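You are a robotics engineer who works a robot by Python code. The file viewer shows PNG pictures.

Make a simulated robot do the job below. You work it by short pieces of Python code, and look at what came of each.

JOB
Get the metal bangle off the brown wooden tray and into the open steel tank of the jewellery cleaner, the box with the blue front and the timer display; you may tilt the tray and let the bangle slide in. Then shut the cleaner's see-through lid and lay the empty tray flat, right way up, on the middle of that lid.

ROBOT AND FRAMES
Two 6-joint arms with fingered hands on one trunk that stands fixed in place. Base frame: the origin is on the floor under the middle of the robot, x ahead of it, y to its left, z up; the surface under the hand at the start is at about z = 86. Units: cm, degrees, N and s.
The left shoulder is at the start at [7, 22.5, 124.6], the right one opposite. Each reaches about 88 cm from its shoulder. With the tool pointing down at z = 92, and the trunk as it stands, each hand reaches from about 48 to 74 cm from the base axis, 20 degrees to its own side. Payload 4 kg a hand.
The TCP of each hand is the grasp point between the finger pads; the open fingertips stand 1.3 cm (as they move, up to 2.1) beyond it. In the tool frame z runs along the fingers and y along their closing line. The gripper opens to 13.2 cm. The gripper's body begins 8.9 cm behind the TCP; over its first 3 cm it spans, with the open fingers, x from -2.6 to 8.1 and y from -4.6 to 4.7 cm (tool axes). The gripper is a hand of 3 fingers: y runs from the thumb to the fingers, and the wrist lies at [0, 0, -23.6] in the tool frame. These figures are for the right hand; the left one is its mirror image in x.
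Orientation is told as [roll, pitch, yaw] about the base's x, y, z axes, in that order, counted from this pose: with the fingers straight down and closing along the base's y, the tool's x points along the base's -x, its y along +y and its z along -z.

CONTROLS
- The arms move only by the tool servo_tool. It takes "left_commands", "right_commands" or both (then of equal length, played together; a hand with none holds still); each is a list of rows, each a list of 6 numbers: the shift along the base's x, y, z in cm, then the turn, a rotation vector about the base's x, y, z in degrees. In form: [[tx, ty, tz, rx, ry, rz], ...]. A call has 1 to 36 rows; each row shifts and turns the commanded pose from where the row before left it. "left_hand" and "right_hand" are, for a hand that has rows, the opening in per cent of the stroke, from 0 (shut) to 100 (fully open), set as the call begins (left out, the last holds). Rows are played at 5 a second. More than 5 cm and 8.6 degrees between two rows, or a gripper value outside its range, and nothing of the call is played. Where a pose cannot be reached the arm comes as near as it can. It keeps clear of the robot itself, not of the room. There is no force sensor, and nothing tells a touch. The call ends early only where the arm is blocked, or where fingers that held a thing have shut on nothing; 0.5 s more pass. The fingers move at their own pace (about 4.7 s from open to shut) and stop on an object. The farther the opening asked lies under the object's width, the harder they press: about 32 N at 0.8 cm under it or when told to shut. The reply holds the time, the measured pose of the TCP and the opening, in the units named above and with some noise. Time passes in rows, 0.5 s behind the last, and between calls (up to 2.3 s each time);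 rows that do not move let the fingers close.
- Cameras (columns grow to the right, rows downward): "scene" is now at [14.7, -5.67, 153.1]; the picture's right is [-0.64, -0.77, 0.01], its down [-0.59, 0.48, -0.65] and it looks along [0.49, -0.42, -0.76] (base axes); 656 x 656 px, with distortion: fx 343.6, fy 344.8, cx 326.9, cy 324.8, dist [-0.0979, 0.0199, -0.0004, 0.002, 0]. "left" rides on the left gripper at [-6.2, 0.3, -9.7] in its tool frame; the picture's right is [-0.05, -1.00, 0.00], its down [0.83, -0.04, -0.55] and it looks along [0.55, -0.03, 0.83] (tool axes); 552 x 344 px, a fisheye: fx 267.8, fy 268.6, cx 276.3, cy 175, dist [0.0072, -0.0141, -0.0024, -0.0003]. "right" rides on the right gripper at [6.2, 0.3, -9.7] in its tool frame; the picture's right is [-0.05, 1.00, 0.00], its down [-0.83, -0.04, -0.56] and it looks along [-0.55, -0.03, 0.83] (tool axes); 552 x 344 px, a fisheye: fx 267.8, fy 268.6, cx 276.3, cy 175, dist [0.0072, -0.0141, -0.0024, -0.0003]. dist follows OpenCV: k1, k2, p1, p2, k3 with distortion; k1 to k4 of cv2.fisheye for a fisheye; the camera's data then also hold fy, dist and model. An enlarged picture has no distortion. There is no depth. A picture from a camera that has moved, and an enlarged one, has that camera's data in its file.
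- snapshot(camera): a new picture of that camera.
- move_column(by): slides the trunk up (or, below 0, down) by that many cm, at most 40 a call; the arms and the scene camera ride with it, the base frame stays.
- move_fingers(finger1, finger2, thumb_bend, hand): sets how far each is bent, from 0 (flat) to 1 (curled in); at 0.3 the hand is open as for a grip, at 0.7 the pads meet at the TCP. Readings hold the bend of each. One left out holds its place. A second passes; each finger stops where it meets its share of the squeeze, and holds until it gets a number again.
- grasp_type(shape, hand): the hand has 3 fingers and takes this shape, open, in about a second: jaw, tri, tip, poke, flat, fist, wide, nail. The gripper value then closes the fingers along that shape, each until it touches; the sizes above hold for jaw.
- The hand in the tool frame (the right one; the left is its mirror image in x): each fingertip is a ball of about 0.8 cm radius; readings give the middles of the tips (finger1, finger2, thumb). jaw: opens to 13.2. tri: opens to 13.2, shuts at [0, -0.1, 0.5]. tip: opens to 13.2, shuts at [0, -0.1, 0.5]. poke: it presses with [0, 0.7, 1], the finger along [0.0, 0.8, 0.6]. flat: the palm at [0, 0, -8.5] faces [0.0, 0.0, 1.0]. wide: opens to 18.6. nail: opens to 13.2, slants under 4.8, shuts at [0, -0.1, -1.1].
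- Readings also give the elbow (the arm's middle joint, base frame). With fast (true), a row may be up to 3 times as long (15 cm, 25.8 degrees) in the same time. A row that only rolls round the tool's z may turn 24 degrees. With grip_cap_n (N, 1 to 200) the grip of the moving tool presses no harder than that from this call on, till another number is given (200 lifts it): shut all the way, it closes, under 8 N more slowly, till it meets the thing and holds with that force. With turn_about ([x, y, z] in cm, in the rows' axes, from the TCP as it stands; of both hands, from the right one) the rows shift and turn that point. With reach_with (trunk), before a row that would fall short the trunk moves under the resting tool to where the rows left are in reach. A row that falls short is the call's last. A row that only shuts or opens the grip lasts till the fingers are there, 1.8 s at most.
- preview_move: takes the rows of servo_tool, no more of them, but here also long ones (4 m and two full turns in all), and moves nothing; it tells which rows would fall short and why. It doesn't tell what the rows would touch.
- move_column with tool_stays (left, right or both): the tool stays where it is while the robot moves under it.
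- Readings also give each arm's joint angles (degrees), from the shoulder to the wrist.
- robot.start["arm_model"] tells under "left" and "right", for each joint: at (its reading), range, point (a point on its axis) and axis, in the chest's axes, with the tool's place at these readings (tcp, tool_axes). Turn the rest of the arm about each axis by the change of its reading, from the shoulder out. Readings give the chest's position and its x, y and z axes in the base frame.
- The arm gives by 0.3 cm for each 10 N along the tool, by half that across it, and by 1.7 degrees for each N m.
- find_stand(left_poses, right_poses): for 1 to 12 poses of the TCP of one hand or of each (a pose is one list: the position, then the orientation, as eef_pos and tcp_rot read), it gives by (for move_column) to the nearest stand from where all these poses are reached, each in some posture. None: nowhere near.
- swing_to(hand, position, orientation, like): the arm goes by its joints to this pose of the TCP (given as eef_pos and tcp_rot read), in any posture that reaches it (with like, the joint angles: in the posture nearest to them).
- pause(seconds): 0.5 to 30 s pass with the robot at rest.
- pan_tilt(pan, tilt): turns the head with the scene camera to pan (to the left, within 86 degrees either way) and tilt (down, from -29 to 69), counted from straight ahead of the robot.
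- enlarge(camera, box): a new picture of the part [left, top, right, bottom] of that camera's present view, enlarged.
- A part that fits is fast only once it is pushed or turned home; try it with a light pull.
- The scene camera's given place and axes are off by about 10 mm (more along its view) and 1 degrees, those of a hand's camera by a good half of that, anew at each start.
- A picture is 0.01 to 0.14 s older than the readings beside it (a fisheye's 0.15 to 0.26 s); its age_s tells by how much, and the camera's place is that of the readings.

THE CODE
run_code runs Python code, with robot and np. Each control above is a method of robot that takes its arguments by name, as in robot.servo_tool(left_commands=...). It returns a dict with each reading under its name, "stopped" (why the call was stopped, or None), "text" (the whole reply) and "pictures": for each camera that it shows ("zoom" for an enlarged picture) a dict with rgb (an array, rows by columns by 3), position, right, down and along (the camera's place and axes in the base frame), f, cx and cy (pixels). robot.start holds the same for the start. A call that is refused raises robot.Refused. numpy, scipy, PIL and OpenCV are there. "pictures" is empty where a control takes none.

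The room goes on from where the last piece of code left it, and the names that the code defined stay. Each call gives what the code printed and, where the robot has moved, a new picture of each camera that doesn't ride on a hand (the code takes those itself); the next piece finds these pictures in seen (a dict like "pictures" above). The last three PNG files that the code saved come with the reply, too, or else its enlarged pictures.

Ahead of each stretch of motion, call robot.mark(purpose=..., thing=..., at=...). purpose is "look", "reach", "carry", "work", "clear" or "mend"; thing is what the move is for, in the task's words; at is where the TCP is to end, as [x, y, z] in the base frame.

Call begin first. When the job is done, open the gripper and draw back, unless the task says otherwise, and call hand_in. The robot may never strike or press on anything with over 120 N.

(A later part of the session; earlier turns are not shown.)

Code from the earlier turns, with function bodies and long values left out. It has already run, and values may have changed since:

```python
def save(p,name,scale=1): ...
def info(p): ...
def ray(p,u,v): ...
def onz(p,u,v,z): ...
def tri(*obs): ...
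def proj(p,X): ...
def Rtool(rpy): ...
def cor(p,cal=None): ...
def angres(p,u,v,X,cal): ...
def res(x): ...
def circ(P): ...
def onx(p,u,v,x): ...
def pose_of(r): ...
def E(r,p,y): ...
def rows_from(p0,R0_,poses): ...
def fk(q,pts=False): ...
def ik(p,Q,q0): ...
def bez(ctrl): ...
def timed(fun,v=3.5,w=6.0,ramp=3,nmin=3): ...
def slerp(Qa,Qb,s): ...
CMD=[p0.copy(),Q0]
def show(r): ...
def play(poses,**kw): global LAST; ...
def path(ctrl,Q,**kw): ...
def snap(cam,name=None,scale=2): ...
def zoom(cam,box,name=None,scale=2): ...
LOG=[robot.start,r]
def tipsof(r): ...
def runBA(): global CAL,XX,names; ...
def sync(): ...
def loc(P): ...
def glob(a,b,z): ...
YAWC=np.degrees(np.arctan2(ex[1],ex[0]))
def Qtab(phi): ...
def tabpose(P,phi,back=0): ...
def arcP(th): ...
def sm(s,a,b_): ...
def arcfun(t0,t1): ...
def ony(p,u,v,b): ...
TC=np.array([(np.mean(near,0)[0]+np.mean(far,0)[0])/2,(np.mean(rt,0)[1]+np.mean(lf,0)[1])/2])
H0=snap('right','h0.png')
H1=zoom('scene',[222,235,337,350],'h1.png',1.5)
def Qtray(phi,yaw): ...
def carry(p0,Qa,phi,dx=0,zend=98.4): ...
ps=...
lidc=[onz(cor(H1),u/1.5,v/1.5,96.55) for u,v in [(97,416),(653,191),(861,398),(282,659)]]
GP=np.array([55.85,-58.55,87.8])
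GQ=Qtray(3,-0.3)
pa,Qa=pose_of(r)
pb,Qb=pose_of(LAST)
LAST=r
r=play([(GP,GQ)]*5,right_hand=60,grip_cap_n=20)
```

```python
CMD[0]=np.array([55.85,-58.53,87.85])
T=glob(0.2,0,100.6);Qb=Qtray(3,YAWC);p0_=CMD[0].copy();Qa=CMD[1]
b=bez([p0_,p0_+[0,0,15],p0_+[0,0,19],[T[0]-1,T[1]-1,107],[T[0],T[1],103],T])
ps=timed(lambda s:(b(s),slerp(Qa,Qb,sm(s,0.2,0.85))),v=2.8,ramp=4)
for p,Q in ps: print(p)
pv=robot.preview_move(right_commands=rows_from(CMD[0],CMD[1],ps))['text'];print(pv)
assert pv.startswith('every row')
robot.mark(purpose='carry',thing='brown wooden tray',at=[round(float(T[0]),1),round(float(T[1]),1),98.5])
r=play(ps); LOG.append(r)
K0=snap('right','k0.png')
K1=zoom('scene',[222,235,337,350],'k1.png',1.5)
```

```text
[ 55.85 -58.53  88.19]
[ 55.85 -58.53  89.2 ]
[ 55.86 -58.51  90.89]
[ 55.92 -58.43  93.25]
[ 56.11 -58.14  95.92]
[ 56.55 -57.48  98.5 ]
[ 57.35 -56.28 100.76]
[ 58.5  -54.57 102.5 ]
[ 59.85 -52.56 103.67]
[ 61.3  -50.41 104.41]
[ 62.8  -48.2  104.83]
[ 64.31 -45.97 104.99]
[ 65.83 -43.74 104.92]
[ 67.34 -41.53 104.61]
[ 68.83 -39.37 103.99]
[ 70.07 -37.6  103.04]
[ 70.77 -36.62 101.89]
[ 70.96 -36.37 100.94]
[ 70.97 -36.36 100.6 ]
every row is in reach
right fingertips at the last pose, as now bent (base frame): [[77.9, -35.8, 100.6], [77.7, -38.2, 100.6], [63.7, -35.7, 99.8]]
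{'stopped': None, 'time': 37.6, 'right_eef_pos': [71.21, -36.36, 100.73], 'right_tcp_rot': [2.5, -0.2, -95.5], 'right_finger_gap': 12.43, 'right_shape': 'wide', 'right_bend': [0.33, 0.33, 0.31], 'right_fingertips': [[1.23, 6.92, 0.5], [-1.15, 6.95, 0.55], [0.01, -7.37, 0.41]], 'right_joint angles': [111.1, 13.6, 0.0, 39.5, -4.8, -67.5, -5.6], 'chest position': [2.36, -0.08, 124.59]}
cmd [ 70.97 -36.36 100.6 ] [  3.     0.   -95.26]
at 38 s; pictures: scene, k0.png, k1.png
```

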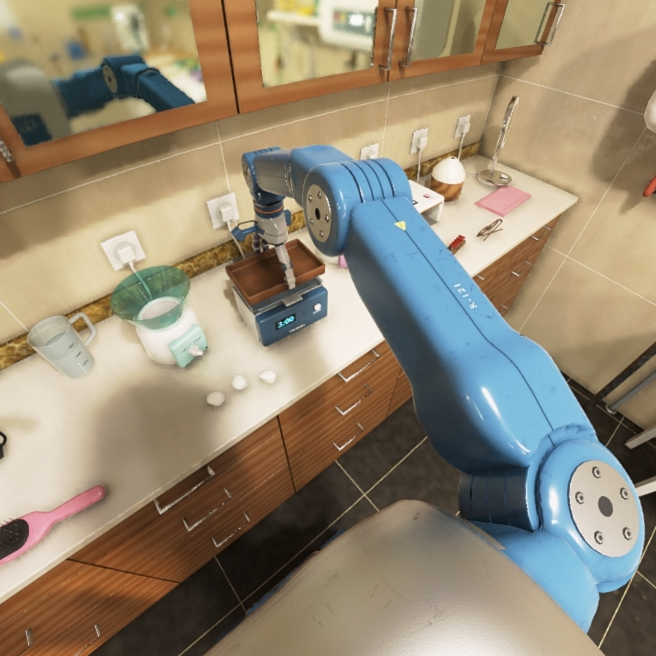

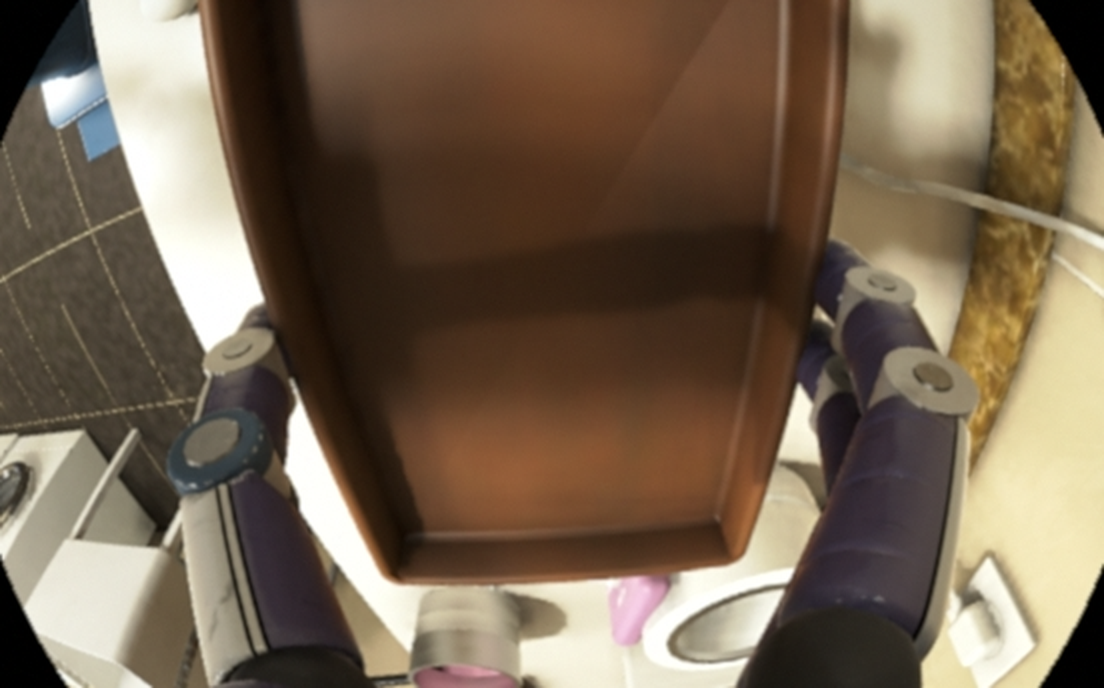

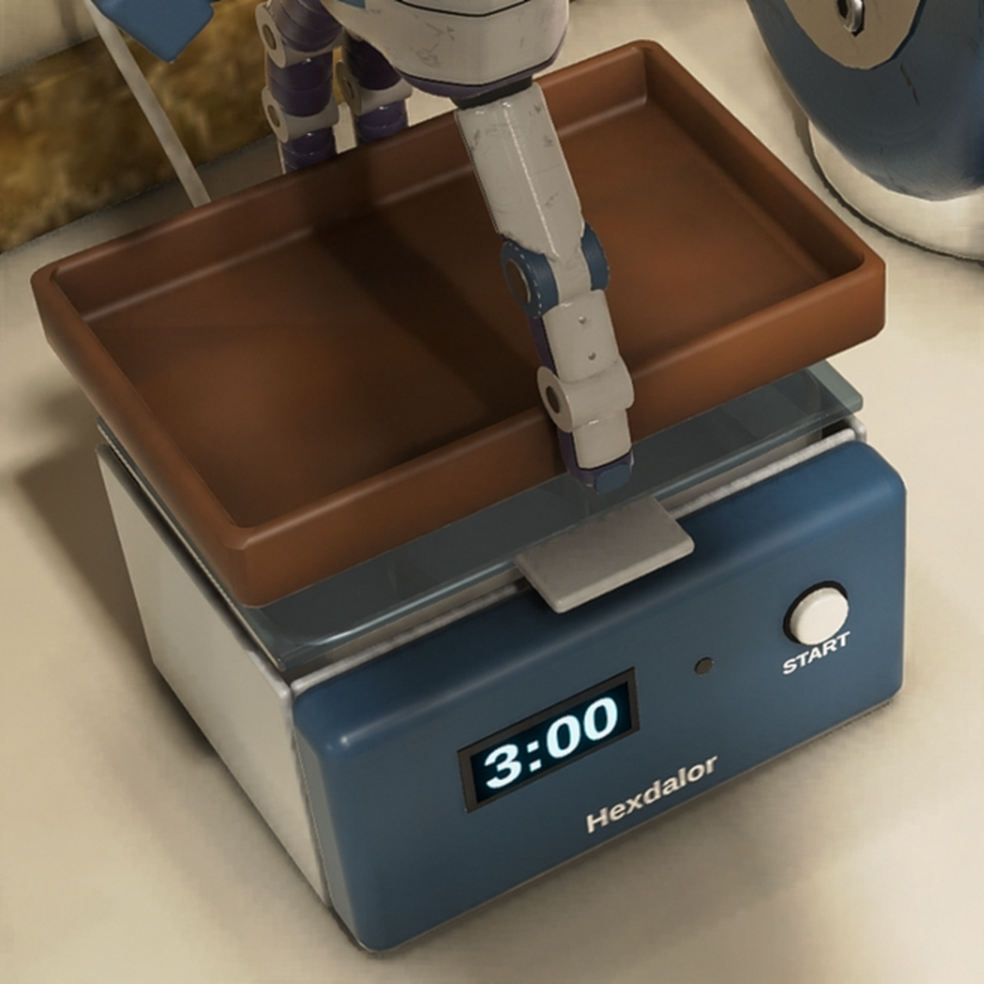

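```python
tc=[onz(cor(K1),u/1.5,v/1.5,101.05) for u,v in [(37,276),(650,43),(879,262),(238,540)]]
print([loc(p) for p in tc],loc(np.mean(tc,0)))
CMD[0]=CMD[0]+np.array([0.18,0,0.1]); CMD[1]=slerp(CMD[1],pose_of(LAST)[1],0.7)
T=glob(0.15,0,98.4)
robot.mark(purpose='carry',thing='brown wooden tray',at=[round(float(a),1) for a in T])
r=play(path([T],Qtray(2.9,YAWC),v=0.8,ramp=2)); LOG.append(r)
M0=snap('right','m0.png')
M1=zoom('scene',[222,235,337,350],'m1.png',1.5)
```

```text
[array([  6.58,   9.6 , 101.05]), array([  6.63,  -9.95, 101.05]), array([ -5.66,  -9.93, 101.05]), array([ -5.82,   9.54, 101.05])] [  0.43  -0.18 101.05]
{'stopped': None, 'time': 39.1, 'right_eef_pos': [70.54, -36.34, 98.58], 'right_tcp_rot': [2.4, -0.1, -95.4], 'right_finger_gap': 12.37, 'right_shape': 'wide', 'right_bend': [0.33, 0.33, 0.31], 'right_fingertips': [[1.22, 7.04, 0.35], [-1.17, 6.9, 0.48], [0.0, -7.3, 0.45]], 'right_joint angles': [110.4, 13.8, 0.0, 42.2, -4.6, -64.4, -5.9], 'chest position': [2.27, 0.07, 124.55]}
cmd [ 70.92 -36.36  98.4 ] [  2.9   -0.   -95.26]
at 39 s; pictures: scene, m0.png, m1.png
```

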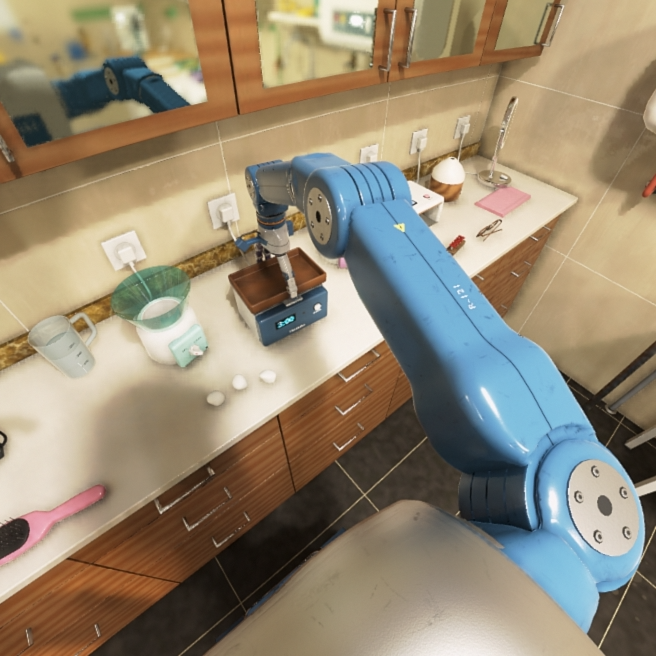

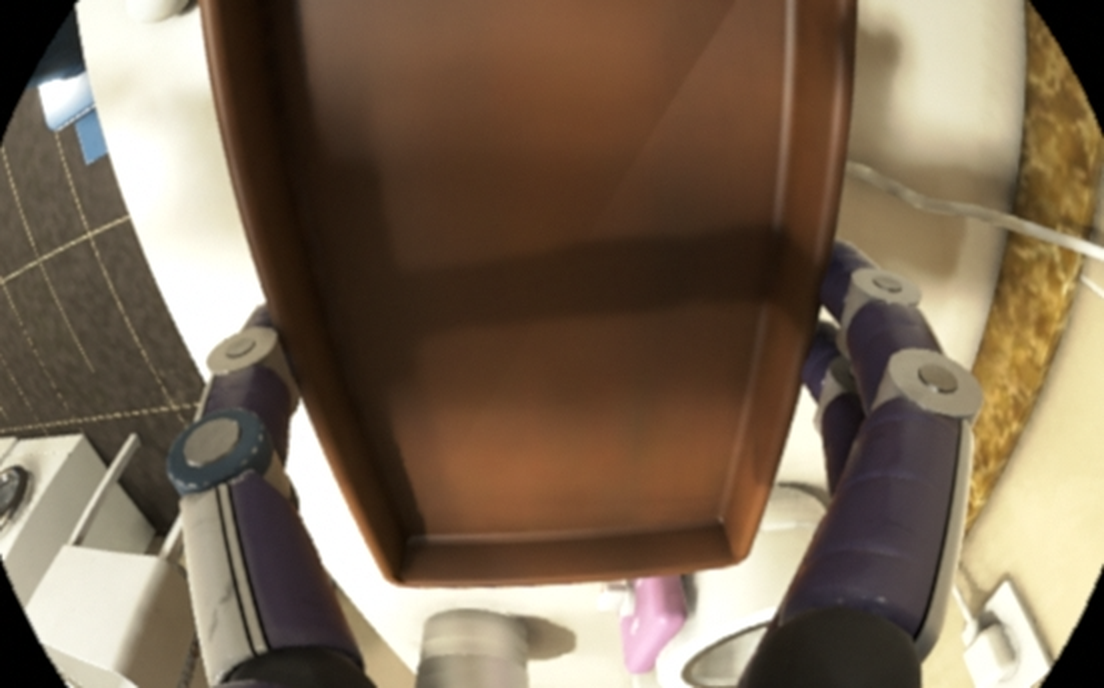

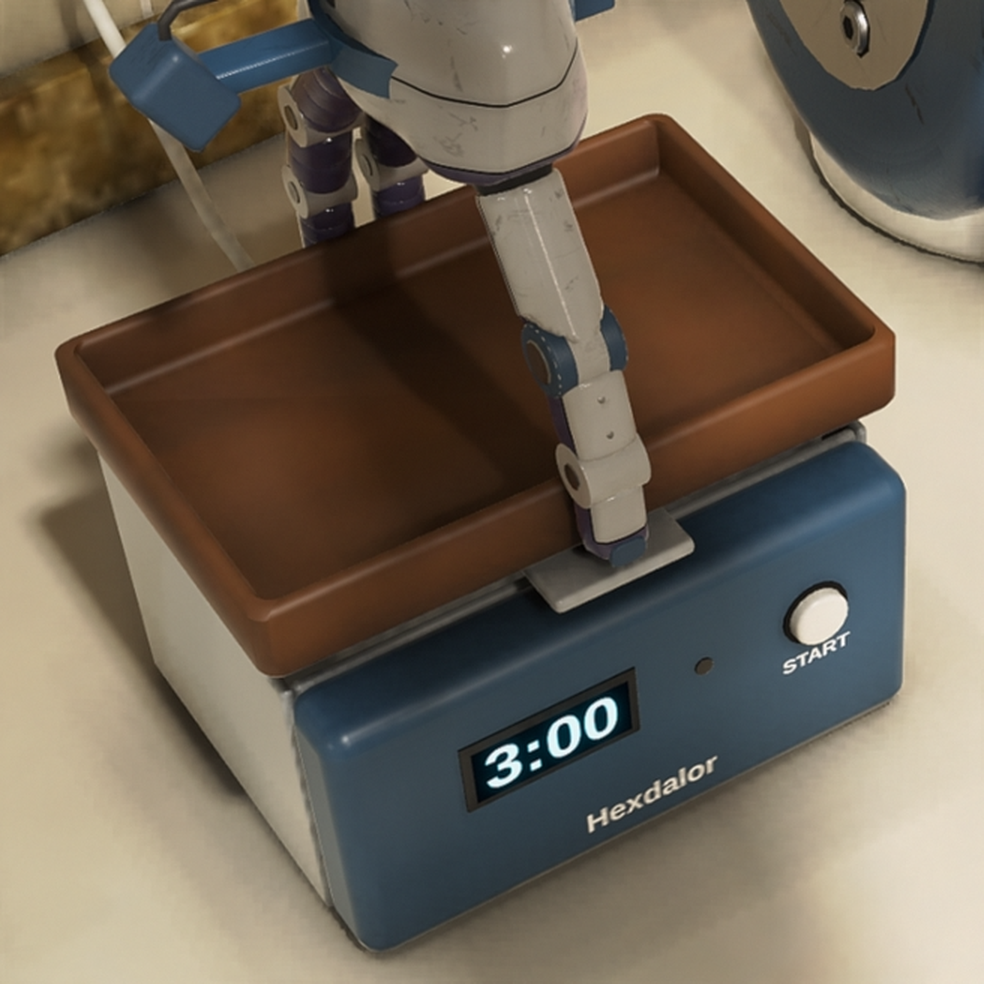

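```python
END=np.array([58,-34,116.])
robot.mark(purpose='clear',thing='brown wooden tray',at=[58,-34,116])
ps=path([CMD[0]+[0,0,8],CMD[0]+[-1,0,13],END],CMD[1],v=3.5,ramp=3)
for p,Q in ps: print(p)
pv=robot.preview_move(right_commands=rows_from(CMD[0],CMD[1],ps))['text'];print(pv)
assert pv.startswith('every row')
r=play([(CMD[0],CMD[1])],right_hand=85)
print(tipsof(r))
assert r['right_finger_gap']>14.8
r=play(ps)
N0=snap('right','n0.png')
N1=zoom('scene',[222,235,337,350],'n1.png',1.5)
```

```text
[ 70.92 -36.36  98.97]
[ 70.88 -36.35 100.69]
[ 70.63 -36.33 103.55]
[ 69.75 -36.2  106.86]
[ 67.99 -35.9  109.78]
[ 65.5  -35.45 112.11]
[ 62.63 -34.9  113.91]
[ 60.09 -34.41 115.14]
[ 58.53 -34.1  115.79]
[ 58. -34. 116.]
every row is in reach
right fingertips at the last pose, as now bent (base frame): [[64.9, -33.5, 116.0], [64.7, -35.9, 115.9], [50.6, -33.3, 115.1]]
{'stopped': None, 'time': 40.5, 'right_eef_pos': [70.82, -36.45, 98.46], 'right_tcp_rot': [3.0, 0.1, -95.4], 'right_finger_gap': 15.97, 'right_shape': 'wide', 'right_bend': [0.18, 0.18, 0.09], 'right_fingertips': [[1.21, 8.69, -0.3], [-1.16, 8.68, -0.29], [-0.01, -8.82, -0.4]], 'right_joint angles': [110.5, 13.9, 0.0, 42.7, -4.7, -63.4, -5.9], 'chest position': [2.37, -0.02, 124.51]}
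cmd [ 70.92 -36.36  98.4 ] [  2.9   -0.   -95.26]
[[ 79.56 -36.06  99.22]
 [ 79.33 -38.42  99.2 ]
 [ 62.03 -35.63  98.4 ]]
{'stopped': None, 'time': 42.9, 'right_eef_pos': [57.99, -34.12, 116.01], 'right_tcp_rot': [3.2, -0.2, -95.2], 'right_finger_gap': 15.97, 'right_shape': 'wide', 'right_bend': [0.18, 0.18, 0.09], 'right_fingertips': [[1.21, 8.69, -0.3], [-1.18, 8.82, -0.28], [-0.01, -8.82, -0.4]], 'right_joint angles': [153.1, 17.5, 0.0, 86.4, -17.5, -62.1, 4.3], 'chest position': [2.34, -0.03, 124.51]}
cmd [ 58. -34. 116.] [  2.9   -0.   -95.26]
at 43 s; pictures: scene, n0.png, n1.png
```

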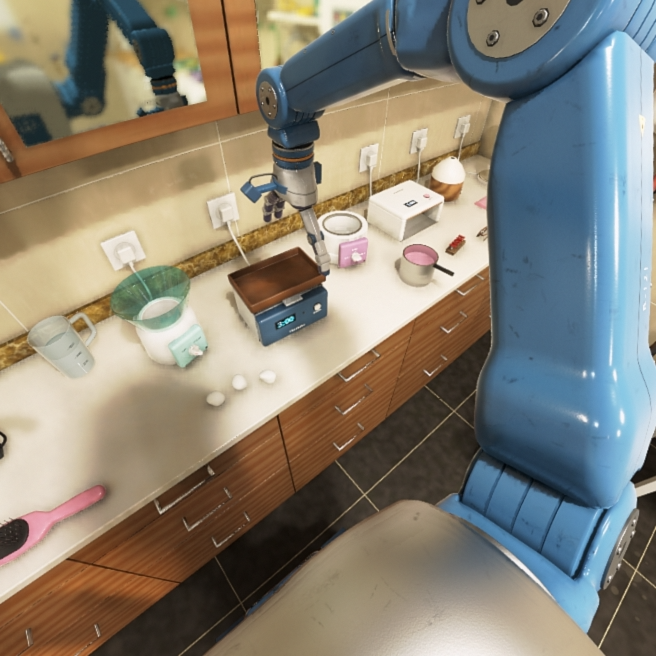

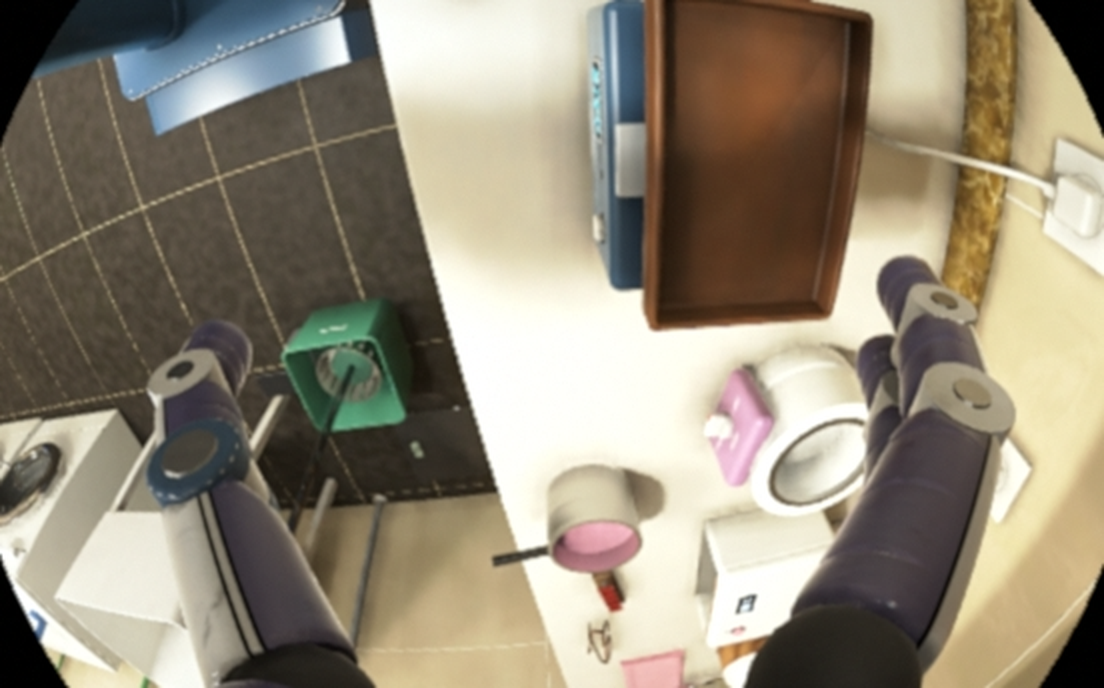

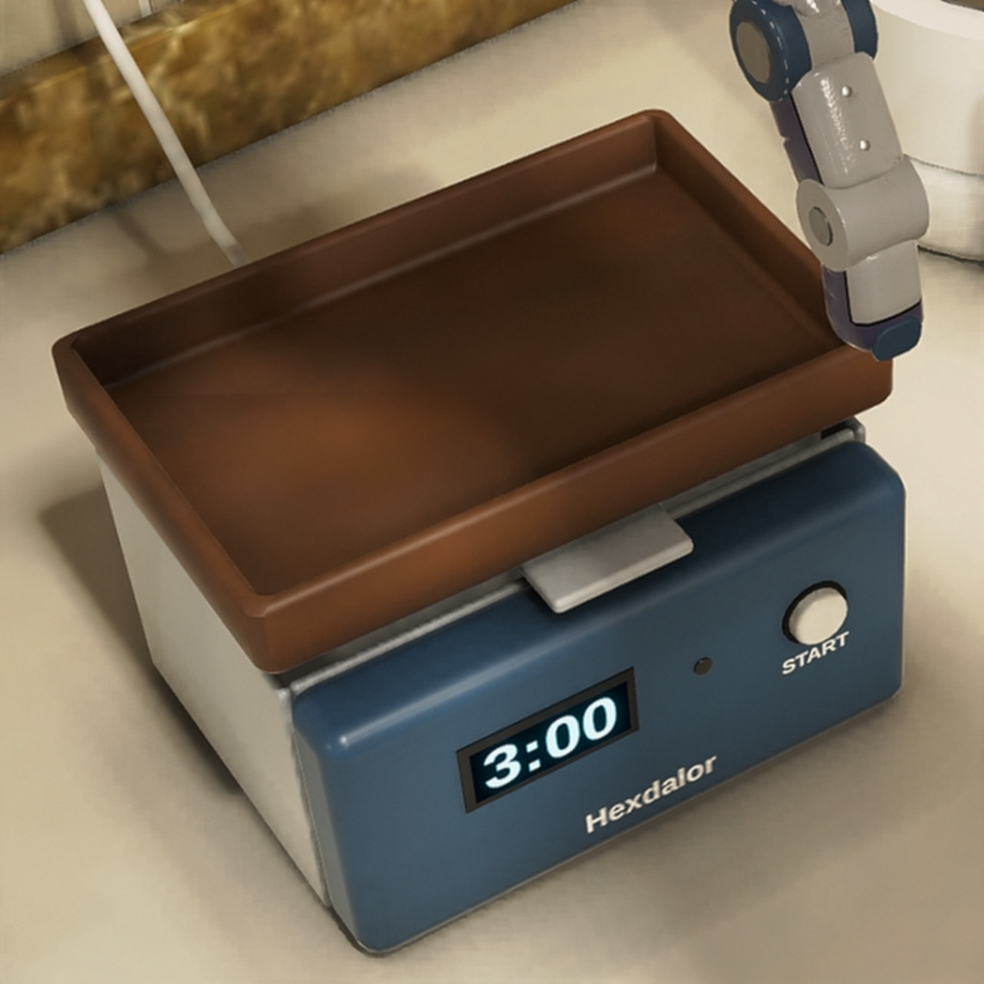

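```python
cs=[tri((cor(N1),58/1.5,346/1.5),(cor(N0),869/2,16/2)),tri((cor(N1),659/1.5,112/1.5),(cor(N0),828/2,317/2))]
print([(loc(p),e) for p,e in cs])
tc=[onz(cor(N1),u/1.5,v/1.5,98.9) for u,v in [(659,112),(256,607)]]
print('tray centre rel. lid',loc(np.mean(tc,0))-loc(np.mean(lidc,0)))
print('hand cam',loc(np.mean([onz(cor(N0),869/2,16/2,98.9),onz(cor(N0),654/2,327/2,98.9)],0)))
```

```text
[(array([ 5.34,  9.76, 99.46]), [0.1, 0.1]), (array([ 4.92, -9.22, 99.92]), [0.03, 0.03])]
tray centre rel. lid [ 0.15 -0.13  2.35]
hand cam [-0.53 -0.03 98.9 ]
at 43 s; pictures: none, as the robot has not moved
```

Request:
hand_in()

```text
Handed in.
```

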